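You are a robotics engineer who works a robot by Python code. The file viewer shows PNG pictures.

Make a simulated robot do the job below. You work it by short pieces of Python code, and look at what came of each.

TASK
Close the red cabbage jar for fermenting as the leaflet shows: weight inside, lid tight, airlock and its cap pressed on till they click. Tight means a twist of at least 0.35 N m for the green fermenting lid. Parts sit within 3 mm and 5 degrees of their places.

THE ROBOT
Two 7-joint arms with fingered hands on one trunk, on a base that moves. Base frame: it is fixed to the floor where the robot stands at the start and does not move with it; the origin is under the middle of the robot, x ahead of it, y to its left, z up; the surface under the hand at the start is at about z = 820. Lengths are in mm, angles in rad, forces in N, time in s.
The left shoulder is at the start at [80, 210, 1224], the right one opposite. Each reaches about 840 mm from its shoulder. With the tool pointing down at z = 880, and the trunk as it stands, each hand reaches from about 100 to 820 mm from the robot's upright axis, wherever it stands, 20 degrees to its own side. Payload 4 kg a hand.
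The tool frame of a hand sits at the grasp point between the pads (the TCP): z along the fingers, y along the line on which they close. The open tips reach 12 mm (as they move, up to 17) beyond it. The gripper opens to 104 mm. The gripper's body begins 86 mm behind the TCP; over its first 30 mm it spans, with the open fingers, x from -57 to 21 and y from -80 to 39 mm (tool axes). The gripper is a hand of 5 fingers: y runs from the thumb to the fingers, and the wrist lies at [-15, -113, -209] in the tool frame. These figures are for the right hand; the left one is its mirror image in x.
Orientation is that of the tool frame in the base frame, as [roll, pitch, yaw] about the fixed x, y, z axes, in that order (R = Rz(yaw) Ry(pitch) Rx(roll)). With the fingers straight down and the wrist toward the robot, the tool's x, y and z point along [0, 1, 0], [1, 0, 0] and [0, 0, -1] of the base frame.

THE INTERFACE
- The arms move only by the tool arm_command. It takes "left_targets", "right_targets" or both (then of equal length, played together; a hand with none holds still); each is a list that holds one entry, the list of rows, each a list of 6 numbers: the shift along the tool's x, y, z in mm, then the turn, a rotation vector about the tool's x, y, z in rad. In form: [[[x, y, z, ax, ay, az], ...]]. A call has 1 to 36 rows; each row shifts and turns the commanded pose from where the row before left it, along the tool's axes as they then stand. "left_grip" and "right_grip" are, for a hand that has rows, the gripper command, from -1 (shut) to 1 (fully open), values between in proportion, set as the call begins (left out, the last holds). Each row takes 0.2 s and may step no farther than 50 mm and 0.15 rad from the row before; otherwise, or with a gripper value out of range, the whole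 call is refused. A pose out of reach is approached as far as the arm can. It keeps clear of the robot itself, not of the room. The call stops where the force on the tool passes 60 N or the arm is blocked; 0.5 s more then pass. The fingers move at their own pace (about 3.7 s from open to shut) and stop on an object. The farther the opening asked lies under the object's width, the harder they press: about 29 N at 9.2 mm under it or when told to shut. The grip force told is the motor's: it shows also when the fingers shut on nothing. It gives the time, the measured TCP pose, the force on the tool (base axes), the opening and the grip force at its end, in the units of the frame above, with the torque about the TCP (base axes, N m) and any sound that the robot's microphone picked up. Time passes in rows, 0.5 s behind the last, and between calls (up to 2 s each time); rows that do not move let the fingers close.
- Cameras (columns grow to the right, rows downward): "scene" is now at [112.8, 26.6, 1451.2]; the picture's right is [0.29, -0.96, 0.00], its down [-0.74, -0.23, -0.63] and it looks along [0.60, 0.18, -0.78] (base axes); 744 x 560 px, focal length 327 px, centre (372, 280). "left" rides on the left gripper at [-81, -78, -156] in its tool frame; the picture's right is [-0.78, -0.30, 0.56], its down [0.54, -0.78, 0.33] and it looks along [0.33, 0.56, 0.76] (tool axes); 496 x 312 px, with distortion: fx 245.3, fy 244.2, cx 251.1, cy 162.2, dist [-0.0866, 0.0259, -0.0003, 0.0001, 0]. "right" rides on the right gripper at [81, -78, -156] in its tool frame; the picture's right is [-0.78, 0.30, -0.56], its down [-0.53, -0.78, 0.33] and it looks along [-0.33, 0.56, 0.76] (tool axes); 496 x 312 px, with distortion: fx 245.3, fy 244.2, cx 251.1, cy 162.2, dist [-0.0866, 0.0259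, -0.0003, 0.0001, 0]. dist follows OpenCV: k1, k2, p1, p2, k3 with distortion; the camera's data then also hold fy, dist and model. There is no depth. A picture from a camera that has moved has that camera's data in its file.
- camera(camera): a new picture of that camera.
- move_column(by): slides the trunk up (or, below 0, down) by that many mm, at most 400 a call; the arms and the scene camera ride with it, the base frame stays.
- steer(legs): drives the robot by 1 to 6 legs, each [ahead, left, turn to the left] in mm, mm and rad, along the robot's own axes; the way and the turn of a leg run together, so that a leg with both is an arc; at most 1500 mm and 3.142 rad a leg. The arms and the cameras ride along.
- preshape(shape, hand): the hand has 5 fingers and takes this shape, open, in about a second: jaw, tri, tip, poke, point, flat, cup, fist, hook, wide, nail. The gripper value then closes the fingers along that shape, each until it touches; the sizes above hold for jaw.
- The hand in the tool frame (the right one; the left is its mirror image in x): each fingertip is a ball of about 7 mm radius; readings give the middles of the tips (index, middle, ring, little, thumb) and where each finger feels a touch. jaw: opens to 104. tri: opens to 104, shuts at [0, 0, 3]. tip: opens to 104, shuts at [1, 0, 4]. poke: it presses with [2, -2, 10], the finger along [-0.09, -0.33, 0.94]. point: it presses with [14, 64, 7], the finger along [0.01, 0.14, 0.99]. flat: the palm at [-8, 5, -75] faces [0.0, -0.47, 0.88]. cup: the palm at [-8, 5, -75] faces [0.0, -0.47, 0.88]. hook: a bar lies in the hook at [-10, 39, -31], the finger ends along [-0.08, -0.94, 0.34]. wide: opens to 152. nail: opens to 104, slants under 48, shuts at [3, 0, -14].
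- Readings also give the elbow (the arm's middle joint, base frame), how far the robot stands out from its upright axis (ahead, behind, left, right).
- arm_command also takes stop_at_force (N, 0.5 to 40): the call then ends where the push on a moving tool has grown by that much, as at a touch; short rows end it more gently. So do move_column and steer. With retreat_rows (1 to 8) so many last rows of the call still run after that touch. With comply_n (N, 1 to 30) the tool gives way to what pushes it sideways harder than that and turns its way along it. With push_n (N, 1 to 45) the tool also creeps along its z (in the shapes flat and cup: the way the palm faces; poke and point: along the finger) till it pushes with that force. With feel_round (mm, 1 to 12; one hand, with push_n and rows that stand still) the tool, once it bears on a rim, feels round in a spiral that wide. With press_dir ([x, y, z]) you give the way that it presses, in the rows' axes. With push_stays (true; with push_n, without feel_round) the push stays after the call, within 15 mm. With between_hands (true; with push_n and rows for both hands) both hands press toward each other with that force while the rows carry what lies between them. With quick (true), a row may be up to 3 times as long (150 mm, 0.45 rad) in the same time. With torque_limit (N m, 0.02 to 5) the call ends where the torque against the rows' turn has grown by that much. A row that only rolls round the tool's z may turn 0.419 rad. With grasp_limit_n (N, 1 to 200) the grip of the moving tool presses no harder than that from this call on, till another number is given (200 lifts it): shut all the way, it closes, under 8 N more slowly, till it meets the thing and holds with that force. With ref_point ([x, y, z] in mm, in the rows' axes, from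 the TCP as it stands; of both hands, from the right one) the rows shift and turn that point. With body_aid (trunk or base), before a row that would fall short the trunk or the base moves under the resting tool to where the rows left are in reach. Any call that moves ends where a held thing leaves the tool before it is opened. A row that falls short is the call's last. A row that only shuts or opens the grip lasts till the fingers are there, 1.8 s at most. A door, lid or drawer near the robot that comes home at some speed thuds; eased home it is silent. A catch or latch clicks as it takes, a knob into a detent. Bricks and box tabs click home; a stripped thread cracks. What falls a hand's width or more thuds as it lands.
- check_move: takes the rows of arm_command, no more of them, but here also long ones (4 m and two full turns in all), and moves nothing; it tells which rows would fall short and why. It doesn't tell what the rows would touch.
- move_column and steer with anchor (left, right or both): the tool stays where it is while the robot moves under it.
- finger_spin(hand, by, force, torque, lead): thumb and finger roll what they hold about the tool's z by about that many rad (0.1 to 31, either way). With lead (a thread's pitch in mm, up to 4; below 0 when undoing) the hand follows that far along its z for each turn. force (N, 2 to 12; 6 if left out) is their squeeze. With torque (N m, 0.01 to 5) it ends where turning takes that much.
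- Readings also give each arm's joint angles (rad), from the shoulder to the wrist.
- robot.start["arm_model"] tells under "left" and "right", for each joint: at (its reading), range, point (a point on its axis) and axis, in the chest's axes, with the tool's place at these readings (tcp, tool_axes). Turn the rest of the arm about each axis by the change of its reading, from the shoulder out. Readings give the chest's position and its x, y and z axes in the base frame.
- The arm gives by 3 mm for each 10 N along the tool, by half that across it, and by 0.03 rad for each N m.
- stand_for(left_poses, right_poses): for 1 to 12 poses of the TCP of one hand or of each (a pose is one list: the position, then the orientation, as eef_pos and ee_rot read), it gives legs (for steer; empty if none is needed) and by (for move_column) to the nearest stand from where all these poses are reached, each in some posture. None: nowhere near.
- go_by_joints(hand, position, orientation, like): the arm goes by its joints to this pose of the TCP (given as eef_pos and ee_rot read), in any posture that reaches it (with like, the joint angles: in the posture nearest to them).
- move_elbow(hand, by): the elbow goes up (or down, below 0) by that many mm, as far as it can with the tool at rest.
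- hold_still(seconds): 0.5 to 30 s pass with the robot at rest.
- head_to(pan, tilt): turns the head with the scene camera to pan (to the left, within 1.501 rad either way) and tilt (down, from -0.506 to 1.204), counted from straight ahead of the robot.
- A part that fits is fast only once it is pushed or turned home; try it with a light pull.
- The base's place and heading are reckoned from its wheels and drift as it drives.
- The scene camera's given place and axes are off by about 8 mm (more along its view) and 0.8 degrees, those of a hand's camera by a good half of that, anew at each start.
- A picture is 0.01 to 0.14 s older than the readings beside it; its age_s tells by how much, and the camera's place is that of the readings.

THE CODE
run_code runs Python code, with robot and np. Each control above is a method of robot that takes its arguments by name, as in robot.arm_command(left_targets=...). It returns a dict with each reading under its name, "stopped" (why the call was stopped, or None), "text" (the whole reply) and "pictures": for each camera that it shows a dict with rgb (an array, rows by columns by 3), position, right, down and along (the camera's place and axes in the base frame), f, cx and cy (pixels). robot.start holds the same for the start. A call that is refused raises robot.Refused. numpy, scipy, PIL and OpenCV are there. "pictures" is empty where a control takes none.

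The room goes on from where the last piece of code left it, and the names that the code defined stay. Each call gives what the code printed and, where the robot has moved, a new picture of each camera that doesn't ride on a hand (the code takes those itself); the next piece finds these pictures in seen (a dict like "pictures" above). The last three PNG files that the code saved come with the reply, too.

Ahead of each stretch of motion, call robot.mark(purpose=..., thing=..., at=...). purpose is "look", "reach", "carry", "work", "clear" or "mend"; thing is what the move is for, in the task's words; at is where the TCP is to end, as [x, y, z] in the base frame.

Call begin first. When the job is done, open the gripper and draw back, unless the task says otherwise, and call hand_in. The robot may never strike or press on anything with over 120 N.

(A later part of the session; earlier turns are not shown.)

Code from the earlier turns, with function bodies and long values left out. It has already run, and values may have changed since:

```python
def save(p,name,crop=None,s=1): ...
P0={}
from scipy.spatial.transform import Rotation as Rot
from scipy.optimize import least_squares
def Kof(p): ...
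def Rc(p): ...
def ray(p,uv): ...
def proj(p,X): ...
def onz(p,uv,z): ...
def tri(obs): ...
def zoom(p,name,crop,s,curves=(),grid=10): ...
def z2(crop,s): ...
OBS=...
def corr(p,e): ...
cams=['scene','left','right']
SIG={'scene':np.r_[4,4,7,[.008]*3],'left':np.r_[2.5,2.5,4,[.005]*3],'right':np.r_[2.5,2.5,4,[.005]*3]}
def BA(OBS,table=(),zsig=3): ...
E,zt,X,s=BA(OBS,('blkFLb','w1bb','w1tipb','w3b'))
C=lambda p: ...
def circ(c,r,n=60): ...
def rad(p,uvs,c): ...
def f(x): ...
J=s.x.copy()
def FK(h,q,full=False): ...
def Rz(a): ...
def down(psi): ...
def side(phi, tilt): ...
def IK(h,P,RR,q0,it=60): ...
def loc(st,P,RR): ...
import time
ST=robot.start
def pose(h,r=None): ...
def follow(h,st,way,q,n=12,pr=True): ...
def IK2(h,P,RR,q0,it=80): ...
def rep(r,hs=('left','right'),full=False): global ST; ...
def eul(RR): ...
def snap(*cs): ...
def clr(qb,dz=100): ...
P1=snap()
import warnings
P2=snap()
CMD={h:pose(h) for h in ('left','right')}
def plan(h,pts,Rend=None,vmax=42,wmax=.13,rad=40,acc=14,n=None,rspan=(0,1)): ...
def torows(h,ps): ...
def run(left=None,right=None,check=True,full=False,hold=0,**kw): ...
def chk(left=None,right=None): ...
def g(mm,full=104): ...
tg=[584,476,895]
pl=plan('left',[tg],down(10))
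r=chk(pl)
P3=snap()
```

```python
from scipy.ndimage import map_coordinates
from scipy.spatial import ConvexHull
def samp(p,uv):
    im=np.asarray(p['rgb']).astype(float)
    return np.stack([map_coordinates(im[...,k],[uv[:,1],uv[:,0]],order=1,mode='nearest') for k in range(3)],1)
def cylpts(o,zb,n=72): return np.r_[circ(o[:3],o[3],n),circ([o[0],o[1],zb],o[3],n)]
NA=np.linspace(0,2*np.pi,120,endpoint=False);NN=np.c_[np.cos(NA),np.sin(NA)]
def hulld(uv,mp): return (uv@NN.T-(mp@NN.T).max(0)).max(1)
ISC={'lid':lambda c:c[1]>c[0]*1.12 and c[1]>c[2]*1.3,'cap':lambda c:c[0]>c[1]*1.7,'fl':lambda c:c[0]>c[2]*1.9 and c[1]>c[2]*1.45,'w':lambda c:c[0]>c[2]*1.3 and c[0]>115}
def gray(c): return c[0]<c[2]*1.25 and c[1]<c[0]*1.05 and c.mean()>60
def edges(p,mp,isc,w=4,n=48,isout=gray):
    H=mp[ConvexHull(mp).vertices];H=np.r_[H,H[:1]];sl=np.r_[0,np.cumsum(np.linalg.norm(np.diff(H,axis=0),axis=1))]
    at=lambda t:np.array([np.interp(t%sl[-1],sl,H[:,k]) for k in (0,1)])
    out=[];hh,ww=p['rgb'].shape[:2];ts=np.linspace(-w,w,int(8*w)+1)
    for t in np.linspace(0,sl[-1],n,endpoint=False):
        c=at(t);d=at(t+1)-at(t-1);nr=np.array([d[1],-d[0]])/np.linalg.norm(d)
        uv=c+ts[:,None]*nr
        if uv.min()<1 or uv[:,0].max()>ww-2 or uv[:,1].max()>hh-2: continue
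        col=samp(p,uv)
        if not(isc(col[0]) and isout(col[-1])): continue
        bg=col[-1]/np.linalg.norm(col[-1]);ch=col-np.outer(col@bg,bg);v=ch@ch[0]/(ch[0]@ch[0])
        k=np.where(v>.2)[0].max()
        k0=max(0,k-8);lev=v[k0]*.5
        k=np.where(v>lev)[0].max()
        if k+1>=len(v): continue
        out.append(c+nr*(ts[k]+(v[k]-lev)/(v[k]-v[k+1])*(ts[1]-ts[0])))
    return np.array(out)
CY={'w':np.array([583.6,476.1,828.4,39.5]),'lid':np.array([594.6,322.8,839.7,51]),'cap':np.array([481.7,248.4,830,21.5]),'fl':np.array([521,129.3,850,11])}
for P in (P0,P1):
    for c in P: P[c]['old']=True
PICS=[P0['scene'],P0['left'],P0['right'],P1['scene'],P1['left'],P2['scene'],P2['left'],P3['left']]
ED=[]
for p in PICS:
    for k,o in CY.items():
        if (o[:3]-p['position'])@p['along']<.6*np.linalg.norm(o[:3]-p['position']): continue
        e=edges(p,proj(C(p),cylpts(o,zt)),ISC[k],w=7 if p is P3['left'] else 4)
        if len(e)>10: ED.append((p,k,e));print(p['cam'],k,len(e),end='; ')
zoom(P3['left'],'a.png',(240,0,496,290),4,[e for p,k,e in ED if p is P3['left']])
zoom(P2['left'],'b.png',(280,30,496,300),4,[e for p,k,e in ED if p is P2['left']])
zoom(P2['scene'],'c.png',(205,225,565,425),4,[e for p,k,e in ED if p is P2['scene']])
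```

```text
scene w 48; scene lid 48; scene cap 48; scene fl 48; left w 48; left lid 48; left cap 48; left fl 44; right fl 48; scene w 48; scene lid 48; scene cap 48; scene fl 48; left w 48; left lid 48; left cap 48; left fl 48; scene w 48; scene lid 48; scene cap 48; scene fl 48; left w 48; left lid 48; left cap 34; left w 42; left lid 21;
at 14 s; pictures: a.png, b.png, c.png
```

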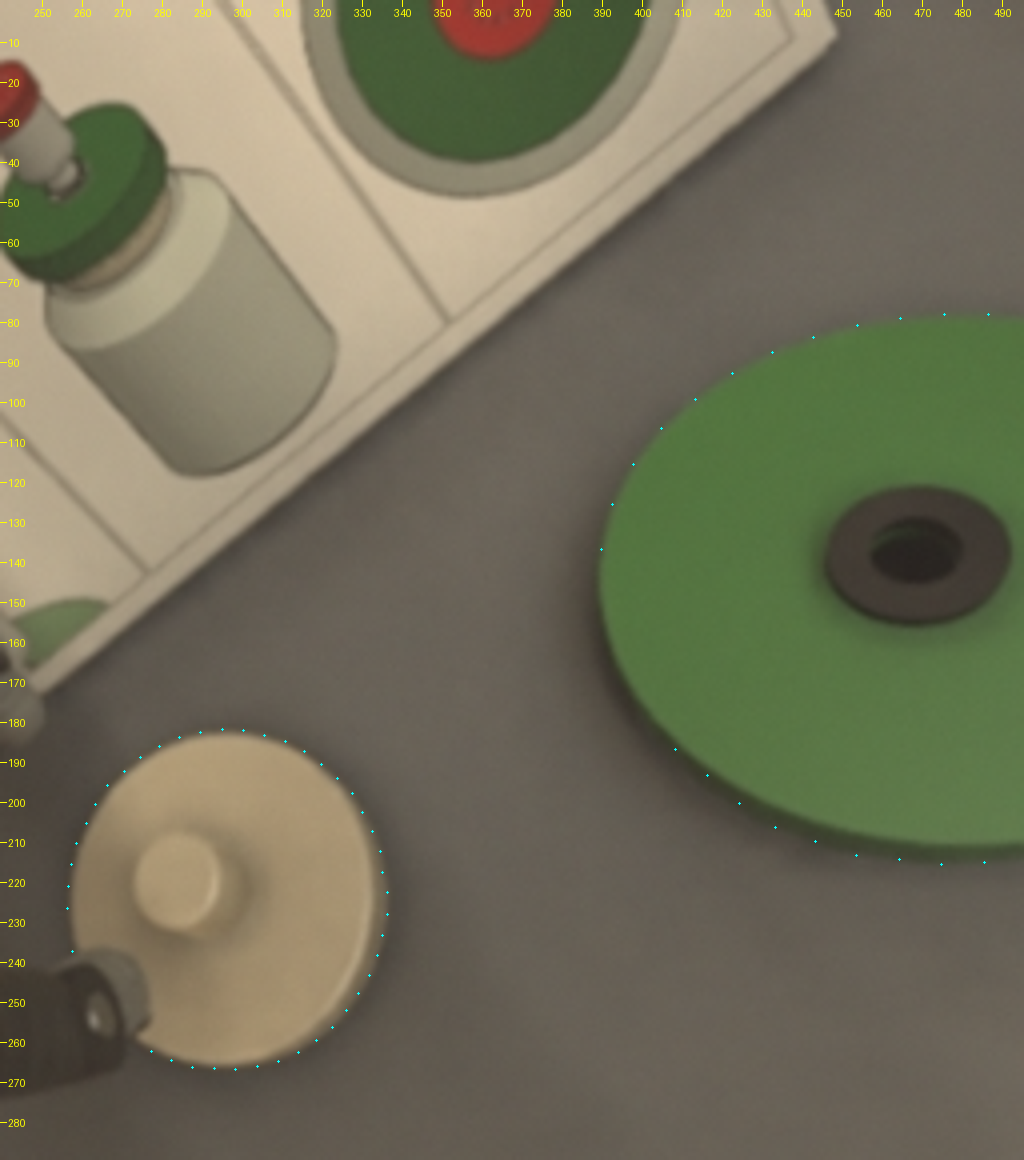

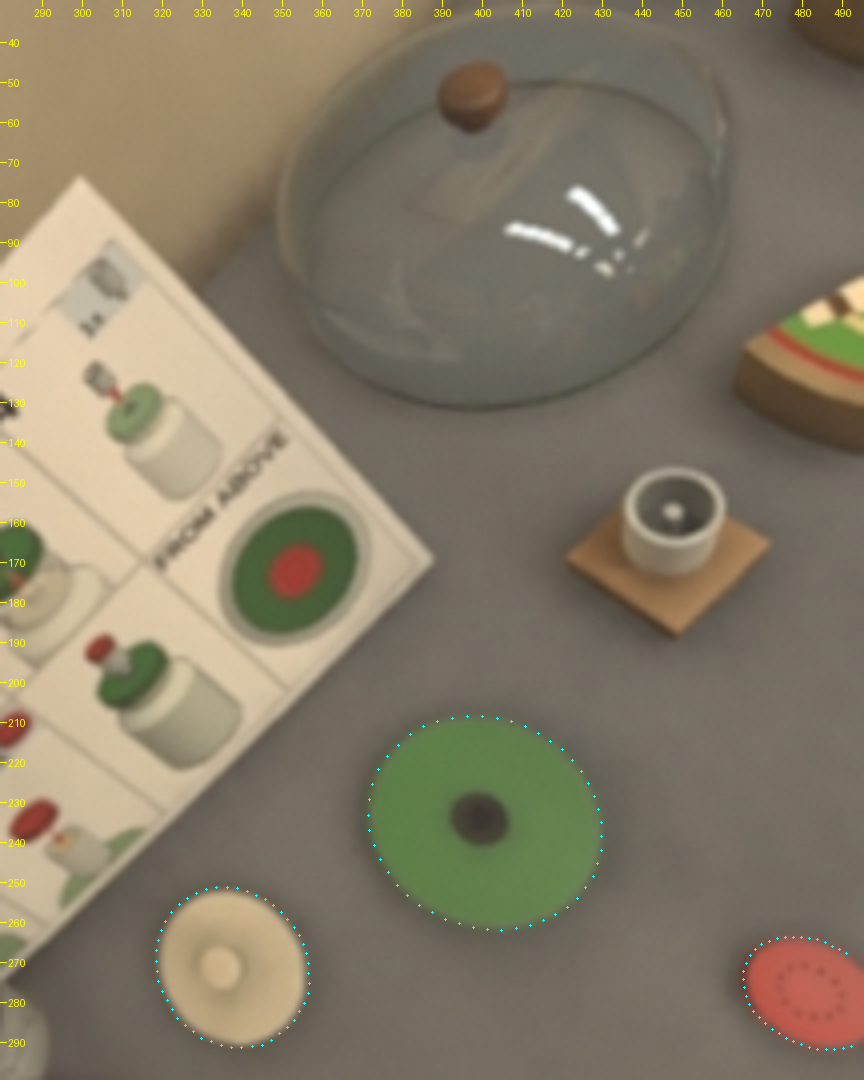

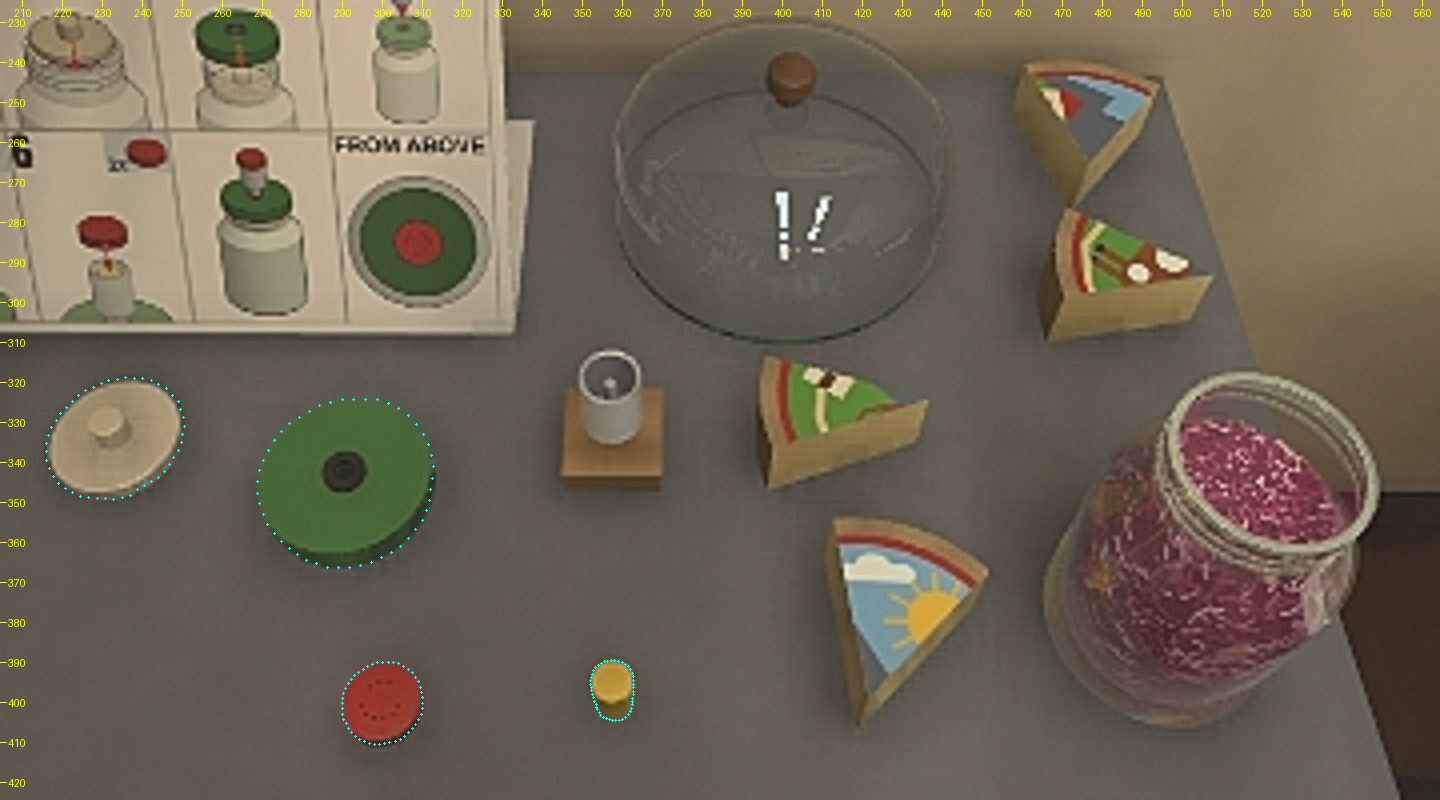

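```python
a3=z2((240,0),4);b2=z2((280,30),4);c2=z2((205,225),4)
S2,L2,L3=P2['scene'],P2['left'],P3['left']
ADD={'knob':[(L3,a3(176,881)),(L2,b2(220.5,968)),(S2,c2(106,421))],'grommet':[(L3,a3(916,551)),(L2,b2(480,818)),(S2,c2(345,470))],
'airtop':[(L2,b2(675,504)),(S2,c2(610,376))],'tube':[(L2,b2(673,511)),(S2,c2(610,384))],'blkFL':[(L2,b2(678,634)),(S2,c2(561,475))],'blkFR':[(L2,b2(773,543)),(S2,c2(664,475))],
'leaf':[(L3,a3(839,35)),(L2,b2(436,560)),(S2,c2(515,334))],'w1spot':[(L2,b2(838,304)),(S2,c2(827,380))],'w1a':[(L2,b2(742,346)),(S2,c2(764,355))],'w1bb':[(S2,c2(769,490))],
'w1tip':[(S2,c2(929,400))],'w2a':[(S2,c2(833,517))],'w2b':[(S2,c2(990,571))],'w3s':[(S2,c2(1138,273))],'w3b':[(S2,c2(1047,341))],'w4':[(S2,c2(1160,86))],'reddot':[(L2,b2(295,571)),(S2,c2(419,243))],'domek':[(L2,b2(473,92)),(S2,c2(791,75))]}
for k,v in ADD.items(): OBS[k]+=v
for k in ('wdisc','lidtop','cap','float'): OBS.pop(k)
def ridge(p,pc,c,r,w=3.5,n=48,thr=12):
    mp=proj(pc,circ(c,r,n));out=[];ts=np.linspace(-w,w,int(8*w)+1)
    for i in range(n):
        d=mp[(i+1)%n]-mp[i-1];nr=np.array([d[1],-d[0]])/np.linalg.norm(d)
        v=samp(p,mp[i]+ts[:,None]*nr)[:,1];v=np.convolve(np.pad(v,4,'edge'),np.ones(9)/9,'valid');k=v.argmax()
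        if 2<k<len(v)-3 and v[k]-max(v[:k].min(),v[k:].min())>thr: out.append(mp[i]+ts[k]*nr)
    return np.array(out)
RG=[(p,'rim',ridge(p,C(p),J[:3],44.2)) for p in (P0['right'],P1['scene'],S2,P2['right'])]
zoom(S2,'a.png',(480,305,560,385),10,[RG[2][2]])
zoom(P2['right'],'b.png',(170,185,290,300),8,[RG[3][2]])
zoom(P0['right'],'c.png',(220,125,300,205),10,[RG[0][2]])
```

```text
at 14 s; pictures: a.png, b.png, c.png
```

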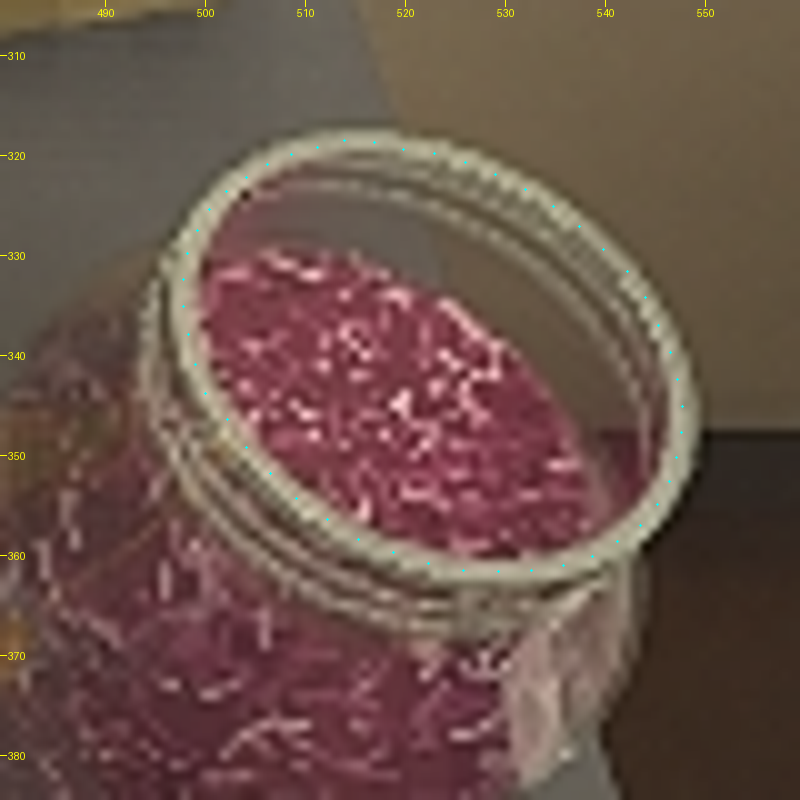

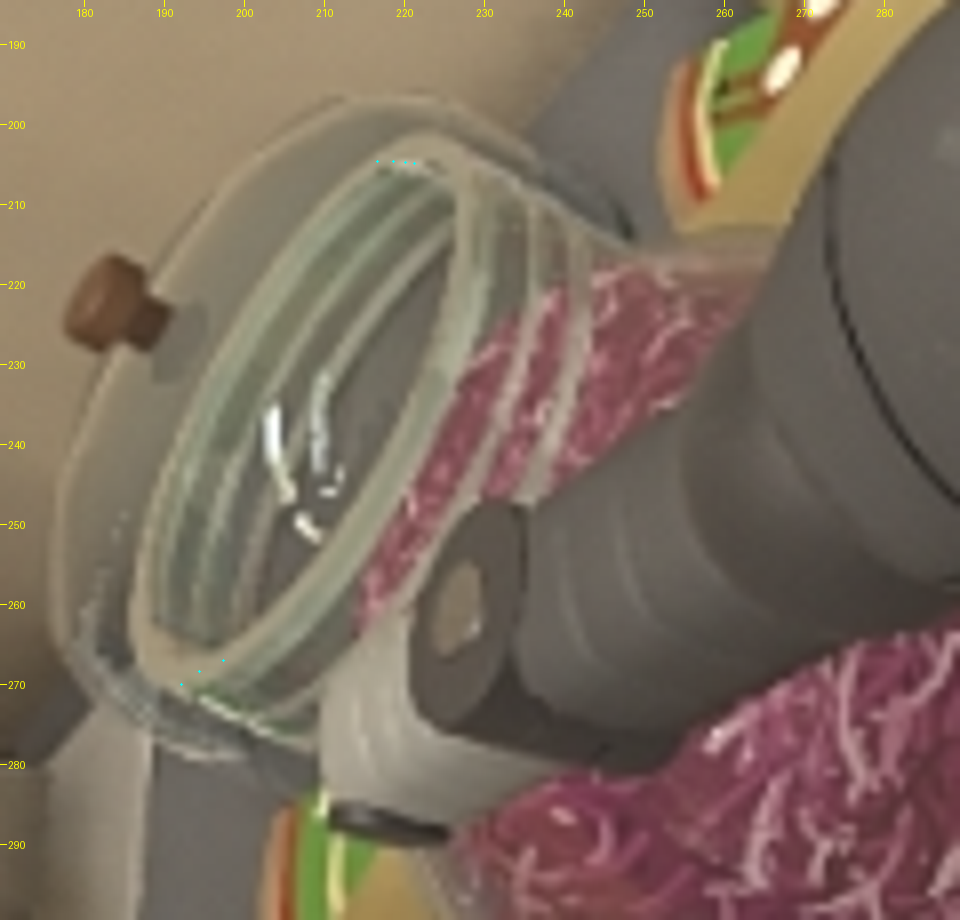

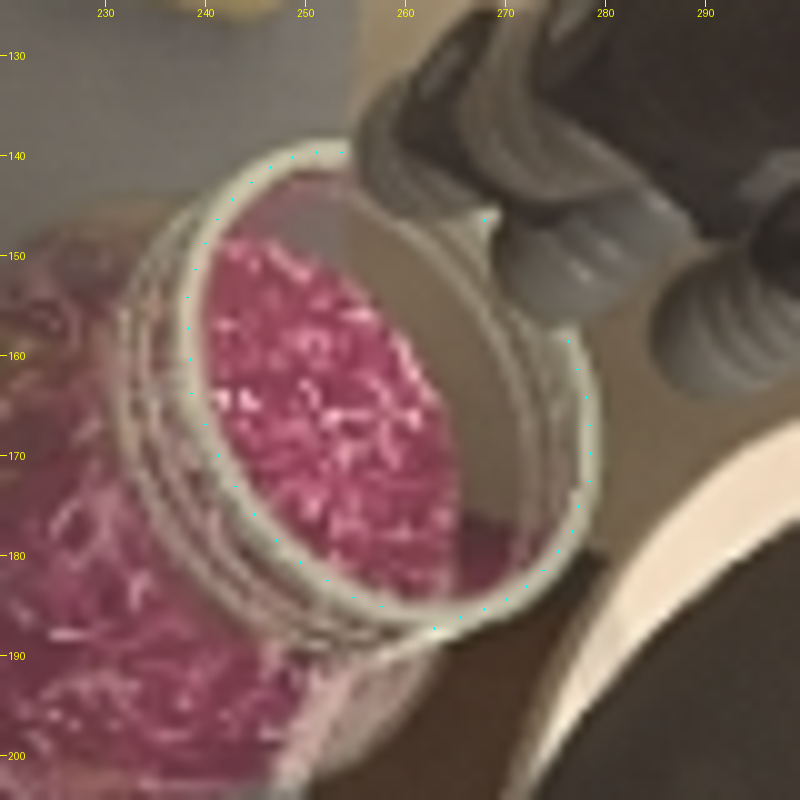

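```python
q2=z2((170,185),8)
RG[3]=(P2['right'],'rim',np.array([q2(*a) for a in [(420,150),(465,185),(466,280),(425,410),(360,530),(290,620),(190,675),(145,620),(160,510),(225,360),(300,248),(365,178)]]))
OBS['w3s'].append((P2['right'],q2(781,68)));OBS['domek'].append((P2['right'],q2(104,301)))
RING={'rim':np.r_[J[:3],44.2]}
def fullBA():
    global E,zt,X,DR,PE
    pics=[]
    for p in [p for k in OBS for p,_ in OBS[k]]+[p for p,_,_ in ED+RG]:
        if not any(p is q for q in pics): pics.append(p)
    idx={id(p):i for i,p in enumerate(pics)};ks=list(OBS);ck=list(CY);rk=list(RING)
    x0=np.r_[np.concatenate([E[c] for c in cams]),zt,0,0,0,np.zeros(6*len(pics)),np.concatenate([X[k] if k in X else tri([(C(p),u) for p,u in OBS[k]])[0] for k in ks]),np.concatenate([CY[k] for k in ck]),np.concatenate([RING[k] for k in rk]),0,0,0]
    def un(x):
        a,b,c,d,e,f_,g_,h_=np.split(x,np.cumsum([18,1,3,6*len(pics),3*len(ks),4*len(ck),4*len(rk)]))
        return dict(zip(cams,a.reshape(3,6))),b[0],c,d.reshape(-1,6),dict(zip(ks,e.reshape(-1,3))),dict(zip(ck,f_.reshape(-1,4))),dict(zip(rk,g_.reshape(-1,4))),dict(zip(cams,h_))
    def f(x):
        E_,z_,dr,pe,X_,CY_,RI_,bias=un(x);pc=[]
        for p,e in zip(pics,pe):
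            q=corr(p,E_[p['cam']]+e)
            if p.get('old'):
                Rm=Rz(dr[2]);q['position']=Rm@q['position']+[dr[0],dr[1],0]
                for a in ('right','down','along'): q[a]=Rm@q[a]
            pc.append(q)
        r=[E_[c]/SIG[c] for c in cams]+[[(z_-820)/4],dr/[3,3,.004],(pe/np.r_[[.5]*3,[.001]*3]).ravel(),np.array(list(bias.values()))/.3]
        for k in ks:
            for p,uv in OBS[k]: r.append((proj(pc[idx[id(p)]],X_[k])[0]-uv)/.4)
            if k in ('blkFLb','w1bb','w1tipb','w3b'): r.append([(X_[k][2]-z_)/.7])
        r+=[(X_['knob'][:2]-CY_['w'][:2])/.1,(X_['grommet'][:2]-CY_['lid'][:2])/.1,(X_['tube'][:2]-X_['airtop'][:2])/.3]
        for p,k,e in ED: r.append((hulld(e,proj(pc[idx[id(p)]],cylpts(CY_[k],z_)))-bias[p['cam']])/.8)
        for p,k,e in RG: r.append(hulld(e,proj(pc[idx[id(p)]],circ(RI_[k][:3],RI_[k][3],120)))/.9)
        return np.concatenate(r)
    s=least_squares(f,x0,x_scale='jac',loss='soft_l1',f_scale=1.5,max_nfev=25)
    E,zt,DR,pe,X,CY_,RI_,bias=un(s.x);CY.update(CY_);RING.update(RI_);PE={id(p):e for p,e in zip(pics,pe)}
    sd=un(np.sqrt(np.diag(np.linalg.inv(s.jac.T@s.jac))))
    for c in cams: print(c,E[c][:3],np.degrees(E[c][3:]),'+-',sd[0][c][:3],np.degrees(sd[0][c][3:]))
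    print('zt',zt,sd[1],'drift',DR*[1,1,57.3],'cost',s.cost,len(s.fun),bias)
    for k in ('knob','grommet','airtop','tube','blkFL'): print(k,X[k],sd[4][k])
    for k in ck: print(k,CY[k],sd[5][k])
    for k in rk: print(k,RING[k],sd[6][k])
t0=time.time();fullBA();print(time.time()-t0)
C=lambda p:corr(p,E[p['cam']]+PE.get(id(p),0))
def tips(h,p): 
    P,RR=pose(h,p['st']);return P+np.array(p['st'][h+'_fingertips'])@RR.T
def ball(p,c,r=7):
    v=c-p['position'];v/=np.linalg.norm(v);a=np.cross(v,[0,0,1.]);a/=np.linalg.norm(a);b=np.cross(v,a)
    return proj(p,c+r*(np.outer(np.cos(NA[::4]),a)+np.outer(np.sin(NA[::4]),b)))
T=tips('left',L3)
zoom(L3,'a.png',(200,140,350,280),7,[ball(C(L3),T[0]),ball(C(L3),T[4]),proj(C(L3),circ(X['knob'],10)),proj(C(L3),circ(CY['w'][:3],CY['w'][3]))])
```

```text
scene [-3.43 -3.19 15.5 ] [-0.34  0.43  0.03] +- [2.13 2.39 2.15] [0.14 0.13 0.13]
left [1.14 0.66 7.99] [ 0.04 -0.15  0.08] +- [1.76 1.98 1.84] [0.11 0.12 0.14]
right [-0.38  6.37  1.53] [-0.28  0.21 -0.07] +- [1.46 2.18 2.12] [0.15 0.14 0.15]
zt 819.6157637175287 1.7332395966138452 drift [ 0.81 -0.37  0.08] cost 94.2667171181917 1604 {'scene': np.float64(0.15011467769297177), 'left': np.float64(0.4656382566399519), 'right': np.float64(0.28170117119759736)}
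knob [583.98 474.07 844.05] [2.46 1.6  1.87]
grommet [596.57 321.77 841.24] [2.4  1.36 1.76]
airtop [670.24 177.27 900.04] [2.45 1.27 1.73]
tube [670.26 177.31 893.02] [2.45 1.27 1.74]
blkFL [632.62 197.21 837.69] [2.51 1.33 2.01]
w [583.99 474.07 827.53  39.81] [2.46 1.6  1.91 0.3 ]
lid [596.57 321.79 838.12  50.74] [2.4  1.36 1.72 0.26]
cap [481.48 247.07 828.83  20.75] [2.36 1.38 1.88 0.23]
fl [520.75 128.2  849.16  10.7 ] [2.38 1.28 1.8  0.21]
rim [ 653.29 -151.68 1007.34   44.14] [2.57 1.23 1.05 0.22]
12.805758953094482
at 14 s; pictures: a.png
```

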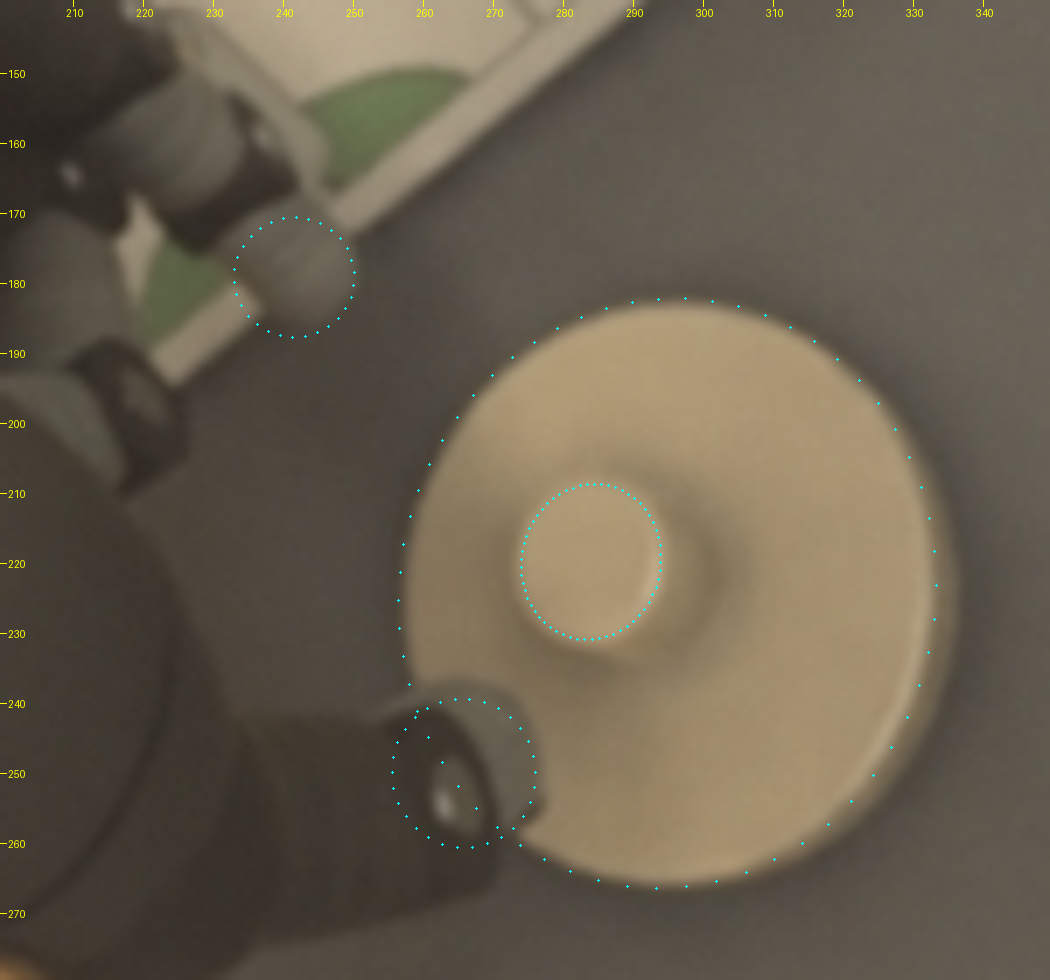

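```python
R2=P2['right']
T=tips('right',R2);zoom(R2,'a.png',(190,110,330,300),6,[ball(C(R2),t,r) for t,r in zip(T,(7,7,7,7,8))]);print(proj(C(R2),T))
zoom(S2,'b.png',(585,340,665,430),11,[ball(C(S2),t,r) for t,r in zip(T,(7,7,7,7,8))]);print(proj(C(S2),T))
T=tips('left',S2);zoom(S2,'c.png',(145,140,235,225),11,[ball(C(S2),t,r) for t,r in zip(T[[0,1,4]],(7,7,8))]);print(proj(C(S2),T))
```

```text
[[261.37 138.77]
 [274.22 148.85]
 [290.89 156.69]
 [317.04 159.74]
 [219.56 274.35]]
[[623.81 352.53]
 [617.46 356.31]
 [614.12 361.69]
 [620.81 373.11]
 [598.68 407.79]]
[[216.85 165.02]
 [171.52 156.76]
 [157.76 151.27]
 [146.74 146.54]
 [166.07 210.13]]
at 14 s; pictures: a.png, b.png, c.png
```

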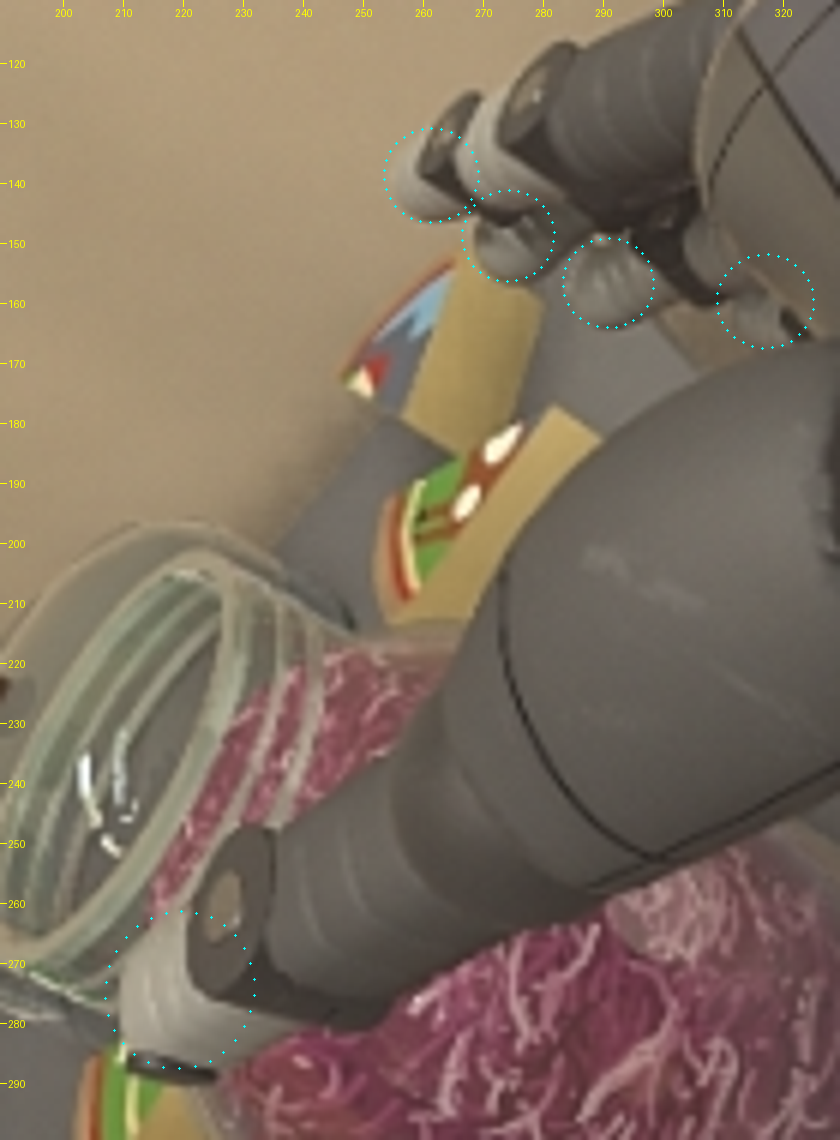

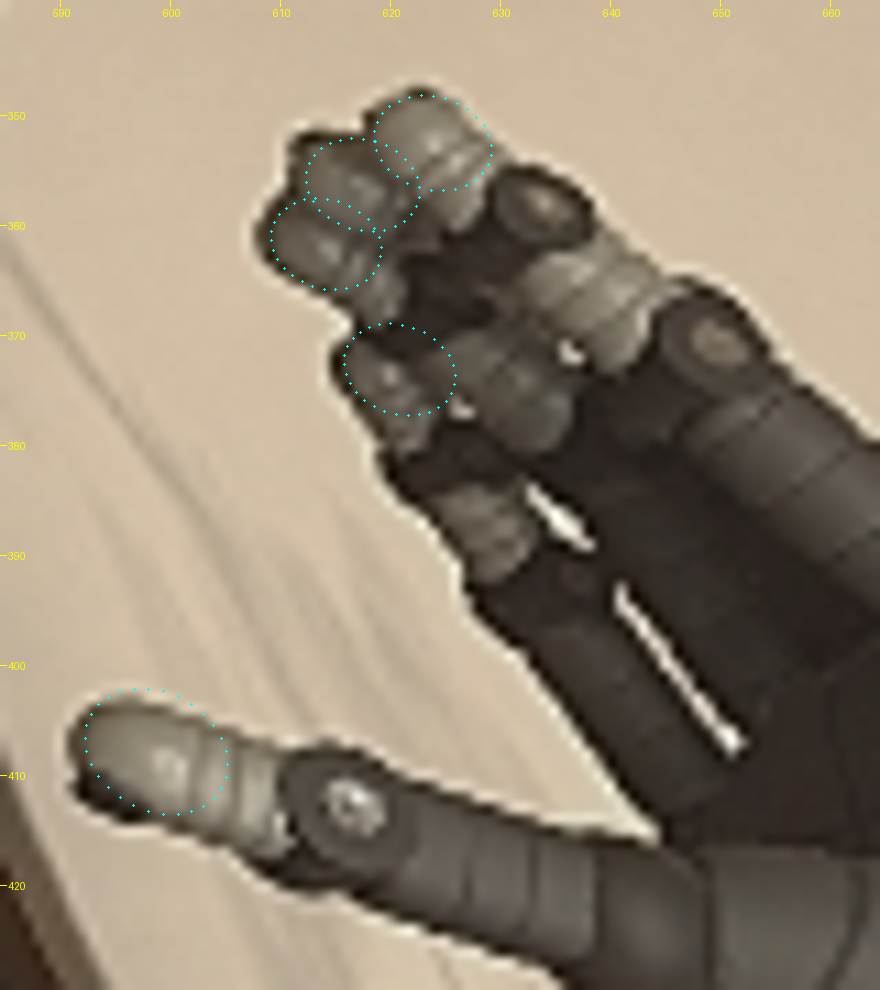

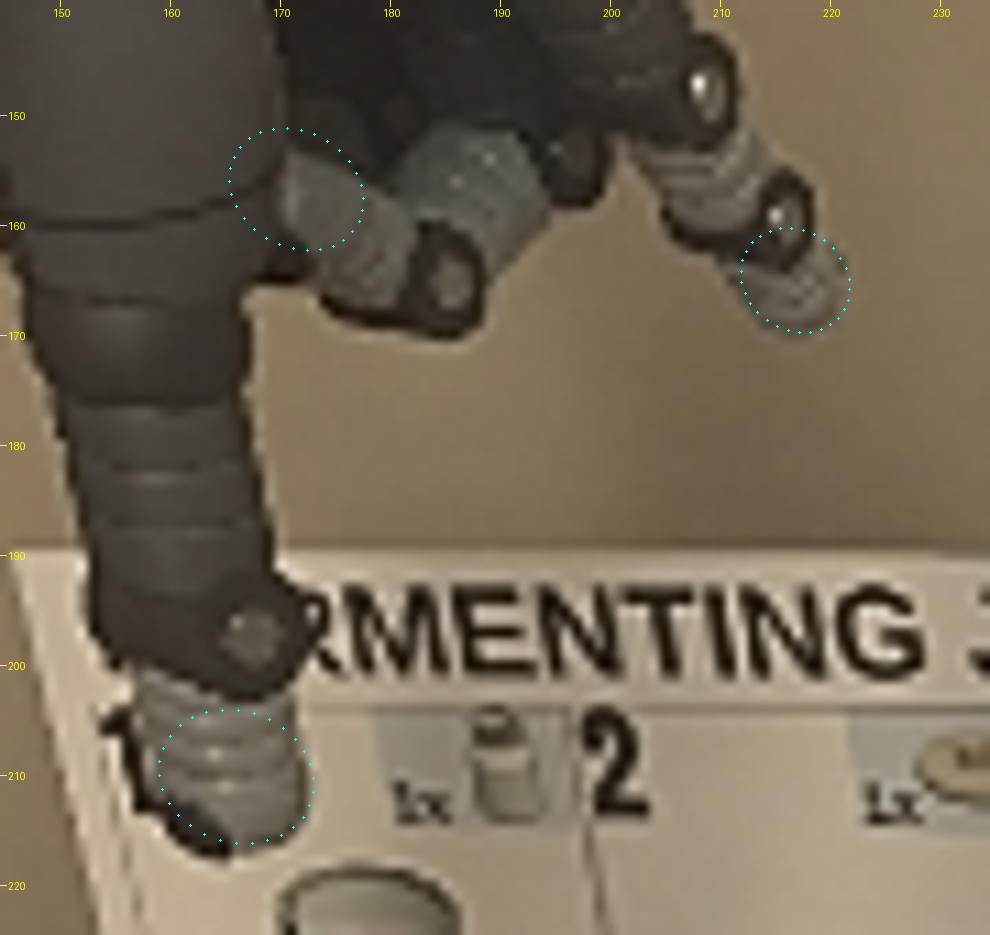

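```python
KN=[]
T=tips('right',R2);KN+=[(R2,T[i],u) for i,u in [(0,(263,138.6)),(1,(276.2,148.8)),(2,(291.5,156.7)),(4,(221.7,274.6))]]
KN+=[(S2,T[4],(597.9,408.1)),(S2,T[0],(623.3,352.4))]
T=tips('left',S2);KN+=[(S2,T[0],(216.3,165)),(S2,T[4],(165,209.8))]
T=tips('left',L3);KN+=[(L3,T[0],(241.3,177.6)),(L3,T[4],(265.8,248.8))]
def fullBA():
    global E,zt,X,DR,PE
    pics=[]
    for p in [p for k in OBS for p,_ in OBS[k]]+[p for p,_,_ in ED+RG+KN]:
        if not any(p is q for q in pics): pics.append(p)
    idx={id(p):i for i,p in enumerate(pics)};ks=list(OBS);ck=list(CY);rk=list(RING)
    x0=np.r_[np.concatenate([E[c] for c in cams]),zt,0,0,0,np.zeros(6*len(pics)),np.concatenate([X[k] if k in X else tri([(C(p),u) for p,u in OBS[k]])[0] for k in ks]),np.concatenate([CY[k] for k in ck]),np.concatenate([RING[k] for k in rk]),0,0,0]
    def un(x):
        a,b,c,d,e,f_,g_,h_=np.split(x,np.cumsum([18,1,3,6*len(pics),3*len(ks),4*len(ck),4*len(rk)]))
        return dict(zip(cams,a.reshape(3,6))),b[0],c,d.reshape(-1,6),dict(zip(ks,e.reshape(-1,3))),dict(zip(ck,f_.reshape(-1,4))),dict(zip(rk,g_.reshape(-1,4))),dict(zip(cams,h_))
    def f(x):
        E_,z_,dr,pe,X_,CY_,RI_,bias=un(x);pc=[]
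        for p,e in zip(pics,pe):
            q=corr(p,E_[p['cam']]+e)
            if p.get('old'):
                Rm=Rz(dr[2]);q['position']=Rm@q['position']+[dr[0],dr[1],0]
                for a in ('right','down','along'): q[a]=Rm@q[a]
            pc.append(q)
        r=[E_[c]/SIG[c] for c in cams]+[[(z_-820)/4],dr/[3,3,.004],(pe/np.r_[[.5]*3,[.001]*3]).ravel(),np.array(list(bias.values()))/.3]
        for k in ks:
            for p,uv in OBS[k]: r.append((proj(pc[idx[id(p)]],X_[k])[0]-uv)/.4)
            if k in ('blkFLb','w1bb','w1tipb','w3b'): r.append([(X_[k][2]-z_)/.7])
        for p,T,uv in KN: r.append((proj(pc[idx[id(p)]],T)[0]-uv)/.7)
        r+=[(X_['knob'][:2]-CY_['w'][:2])/.1,(X_['grommet'][:2]-CY_['lid'][:2])/.1,(X_['tube'][:2]-X_['airtop'][:2])/.3]
        for p,k,e in ED: r.append((hulld(e,proj(pc[idx[id(p)]],cylpts(CY_[k],z_)))-bias[p['cam']])/.8)
        for p,k,e in RG: r.append(hulld(e,proj(pc[idx[id(p)]],circ(RI_[k][:3],RI_[k][3],120)))/.9)
        return np.concatenate(r)
    s=least_squares(f,x0,x_scale='jac',loss='soft_l1',f_scale=1.5,max_nfev=25)
    E,zt,DR,pe,X,CY_,RI_,bias=un(s.x);CY.update(CY_);RING.update(RI_);PE={id(p):e for p,e in zip(pics,pe)}
    sd=un(np.sqrt(np.diag(np.linalg.inv(s.jac.T@s.jac))))
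    for c in cams: print(c,E[c][:3],np.degrees(E[c][3:]),'+-',sd[0][c][:3],np.degrees(sd[0][c][3:]))
    print('zt',zt,sd[1],'drift',DR*[1,1,57.3],'cost',s.cost,len(s.fun))
    for k in ('knob','grommet','airtop','tube','blkFL'): print(k,X[k],sd[4][k])
    for k in ck: print(k,CY[k],sd[5][k])
    for k in rk: print(k,RING[k],sd[6][k])
fullBA()
```

```text
scene [-2.48 -3.45 15.31] [-0.37  0.36 -0.01] +- [1.51 1.38 0.73] [0.11 0.11 0.07]
left [1.35 1.09 7.57] [ 0.02 -0.17  0.02] +- [0.78 0.81 1.05] [0.1  0.11 0.08]
right [-1.47  6.31  1.28] [-0.29  0.28 -0.12] +- [0.8  0.77 0.8 ] [0.13 0.12 0.09]
zt 819.4792466248381 1.3574579974517054 drift [ 0.82 -0.93  0.1 ] cost 99.20810797388509 1624
knob [583.27 473.89 843.94] [0.6  0.79 1.49]
grommet [596.07 321.53 841.05] [0.61 0.57 1.34]
airtop [669.95 177.02 899.89] [0.88 0.55 1.4 ]
tube [669.97 177.06 892.87] [0.88 0.55 1.42]
blkFL [632.31 196.9  837.48] [0.98 0.64 1.73]
w [583.27 473.9  827.4   39.84] [0.6  0.79 1.51 0.29]
lid [596.07 321.55 837.94  50.79] [0.6  0.56 1.29 0.24]
cap [481.03 246.64 828.77  20.77] [0.55 0.58 1.51 0.22]
fl [520.48 127.77 849.09  10.72] [0.64 0.52 1.44 0.21]
rim [ 652.62 -151.54 1008.29   44.05] [0.71 0.53 0.58 0.18]
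at 14 s; pictures: none, as the robot has not moved
```

```python
run(plan('left',[[583.4,474.1,865],[583.4,474.1,841]],down(10),vmax=16,acc=8,rad=10),stop_at_force=6)
run([],left_grip=-1,grasp_limit_n=16,hold=1,full=True)
P4=snap('left')
save(P4['left'],'a.png',None,2)
```

```text
t 16.4 stopped None {'left_touch': [[-2.9, 32.0, 12.0], None, None, None, [-4.2, -35.1, 11.8]], "left joints allow a turn about the tool's z of": [2.443, -3.316]}
  left [582.8, 473.1, 843.1] [3.136, 0.001, 1.743] F [-0.5, 0.2, 5.3] T [0.01, 0.01, 0.03] open 44.5 0.0 q [1.566, 0.267, -0.88, 1.407, 0.572, -1.028, -0.632]
  err left [-0.6 -1.   2.1] [-0.   -0.33 -0.13]
t: 18.5
left_eef_pos: [583.6, 473.5, 845.3]
left_ee_rot: [3.137, 0.0, 1.748]
left_ft_force: [0.1, 0.3, 5.0]
left_mean force: [0.58, 0.5, 5.6]
left_torque: [0.03, 0.03, 0.09]
left_opening: 15.1
left_finger_force: 15.4
left_shape: tip
left_fingertips: [[-7.7, 10.9, 3.8], [9.0, -3.3, -53.8], [25.3, -6.8, -61.0], [36.3, -8.3, -66.9], [-0.9, -17.3, 3.4]]
left_touch: [[-6.5, 8.4, 5.0], -, -, -, [-2.7, -14.9, 3.3]]
left_joint angles: [1.566, 0.267, -0.878, 1.408, 0.569, -1.028, -0.627]
left_elbow: [235.4, 276.7, 1030.2]
right_eef_pos: [596.8, -276.5, 1040.4]
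right_ee_rot: [1.389, -1.569, 2.892]
right_ft_force: [-0.3, -0.4, -0.5]
right_mean force: [0.08, 0.11, -0.04]
right_torque: [0.0, -0.02, 0.03]
right_opening: 103.4
right_finger_force: 0.1
right_shape: jaw
right_fingertips: [[5.7, 57.6, 2.8], [-10.5, 58.0, 3.9], [-27.9, 59.1, 0.1], [-42.5, 57.0, -19.5], [0.0, -59.0, 2.4]]
right_joint angles: [1.011, -0.065, -0.066, 1.571, 1.574, -1.438, -0.07]
right_elbow: [229.3, -178.0, 1024.5]
left joints allow a turn about the tool's z of: [2.443, -3.316]
trunk travel left (down, up): [-698.0, 142.0]
robot x, y, heading: [176.7, -0.7, 0.005]
stands out: [491.0, 270.0, 539.0, 470.0]
chest position: [173.2, -0.1, 1322.4]
chest axes: [[1.0, 0.0009, -0.0009], [-0.0009, 1.0, 0.0001], [0.0009, -0.0001, 1.0]]
head pan, tilt: [0.297, 0.885]
  err left [ 0.44 -0.2   3.46] [ 0.05 -0.13  0.21]
at 19 s; pictures: scene, a.png
```

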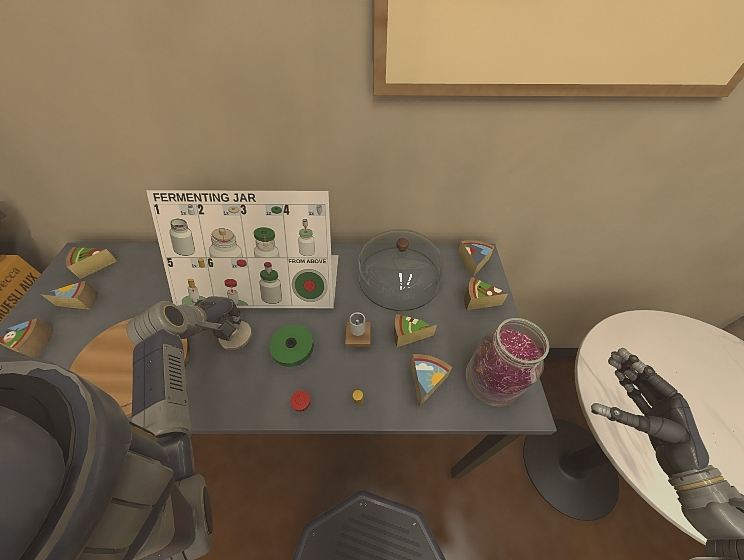

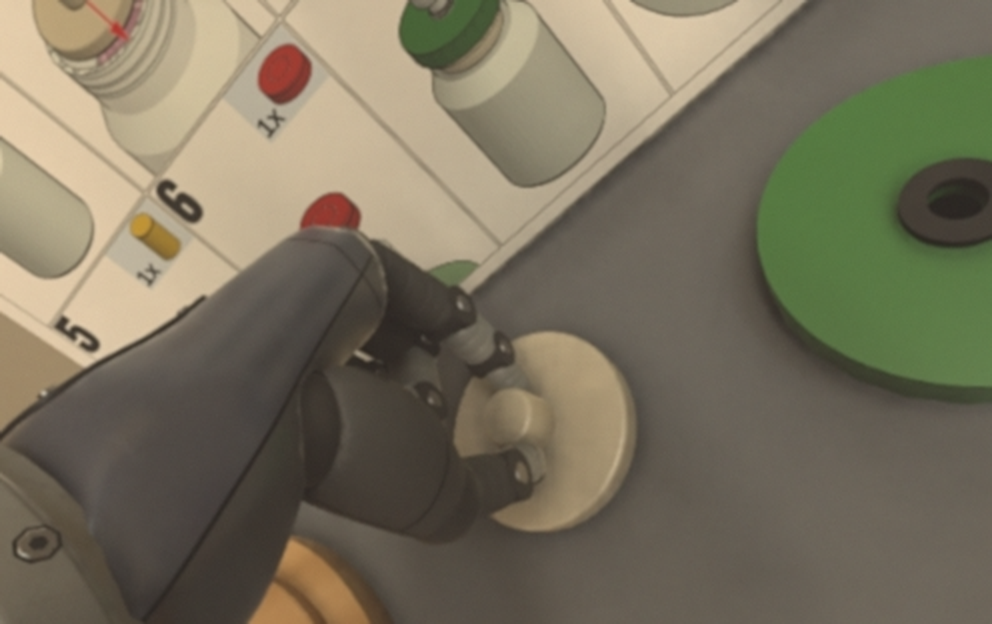

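```python
L4=P4['left'];T=tips('left',L4)
e=edges(L4,proj(C(L4),cylpts(CY['w'],zt)),ISC['w'],w=9)
for dz in (0,4):
    s=least_squares(lambda x:hulld(e,proj(C(L4),cylpts([x[0],x[1],CY['w'][2]+dz,x[2]],zt+dz)))-.4,[583,474,40],loss='soft_l1');print(s.x,s.fun.std(),len(e))
    P,RR=pose('left');print(RR.T@(np.r_[s.x[:2],840]-P))
zoom(L4,'a.png',(200,140,340,280),7,[ball(C(L4),T[0]),ball(C(L4),T[4],8),proj(C(L4),circ(X['knob'],10)),e])
zoom(L4,'b.png',(360,10,496,220),5,[proj(C(L4),cylpts(CY['lid'],zt)),proj(C(L4),circ(X['grommet'],5.5))])
```

```text
[582.14 469.88  39.67] 0.24887410418898226 28
[-3.31 -2.1   5.29]
[580.73 467.79  38.71] 0.241904050646268 28
[-5.12 -3.85  5.28]
at 19 s; pictures: a.png, b.png
```

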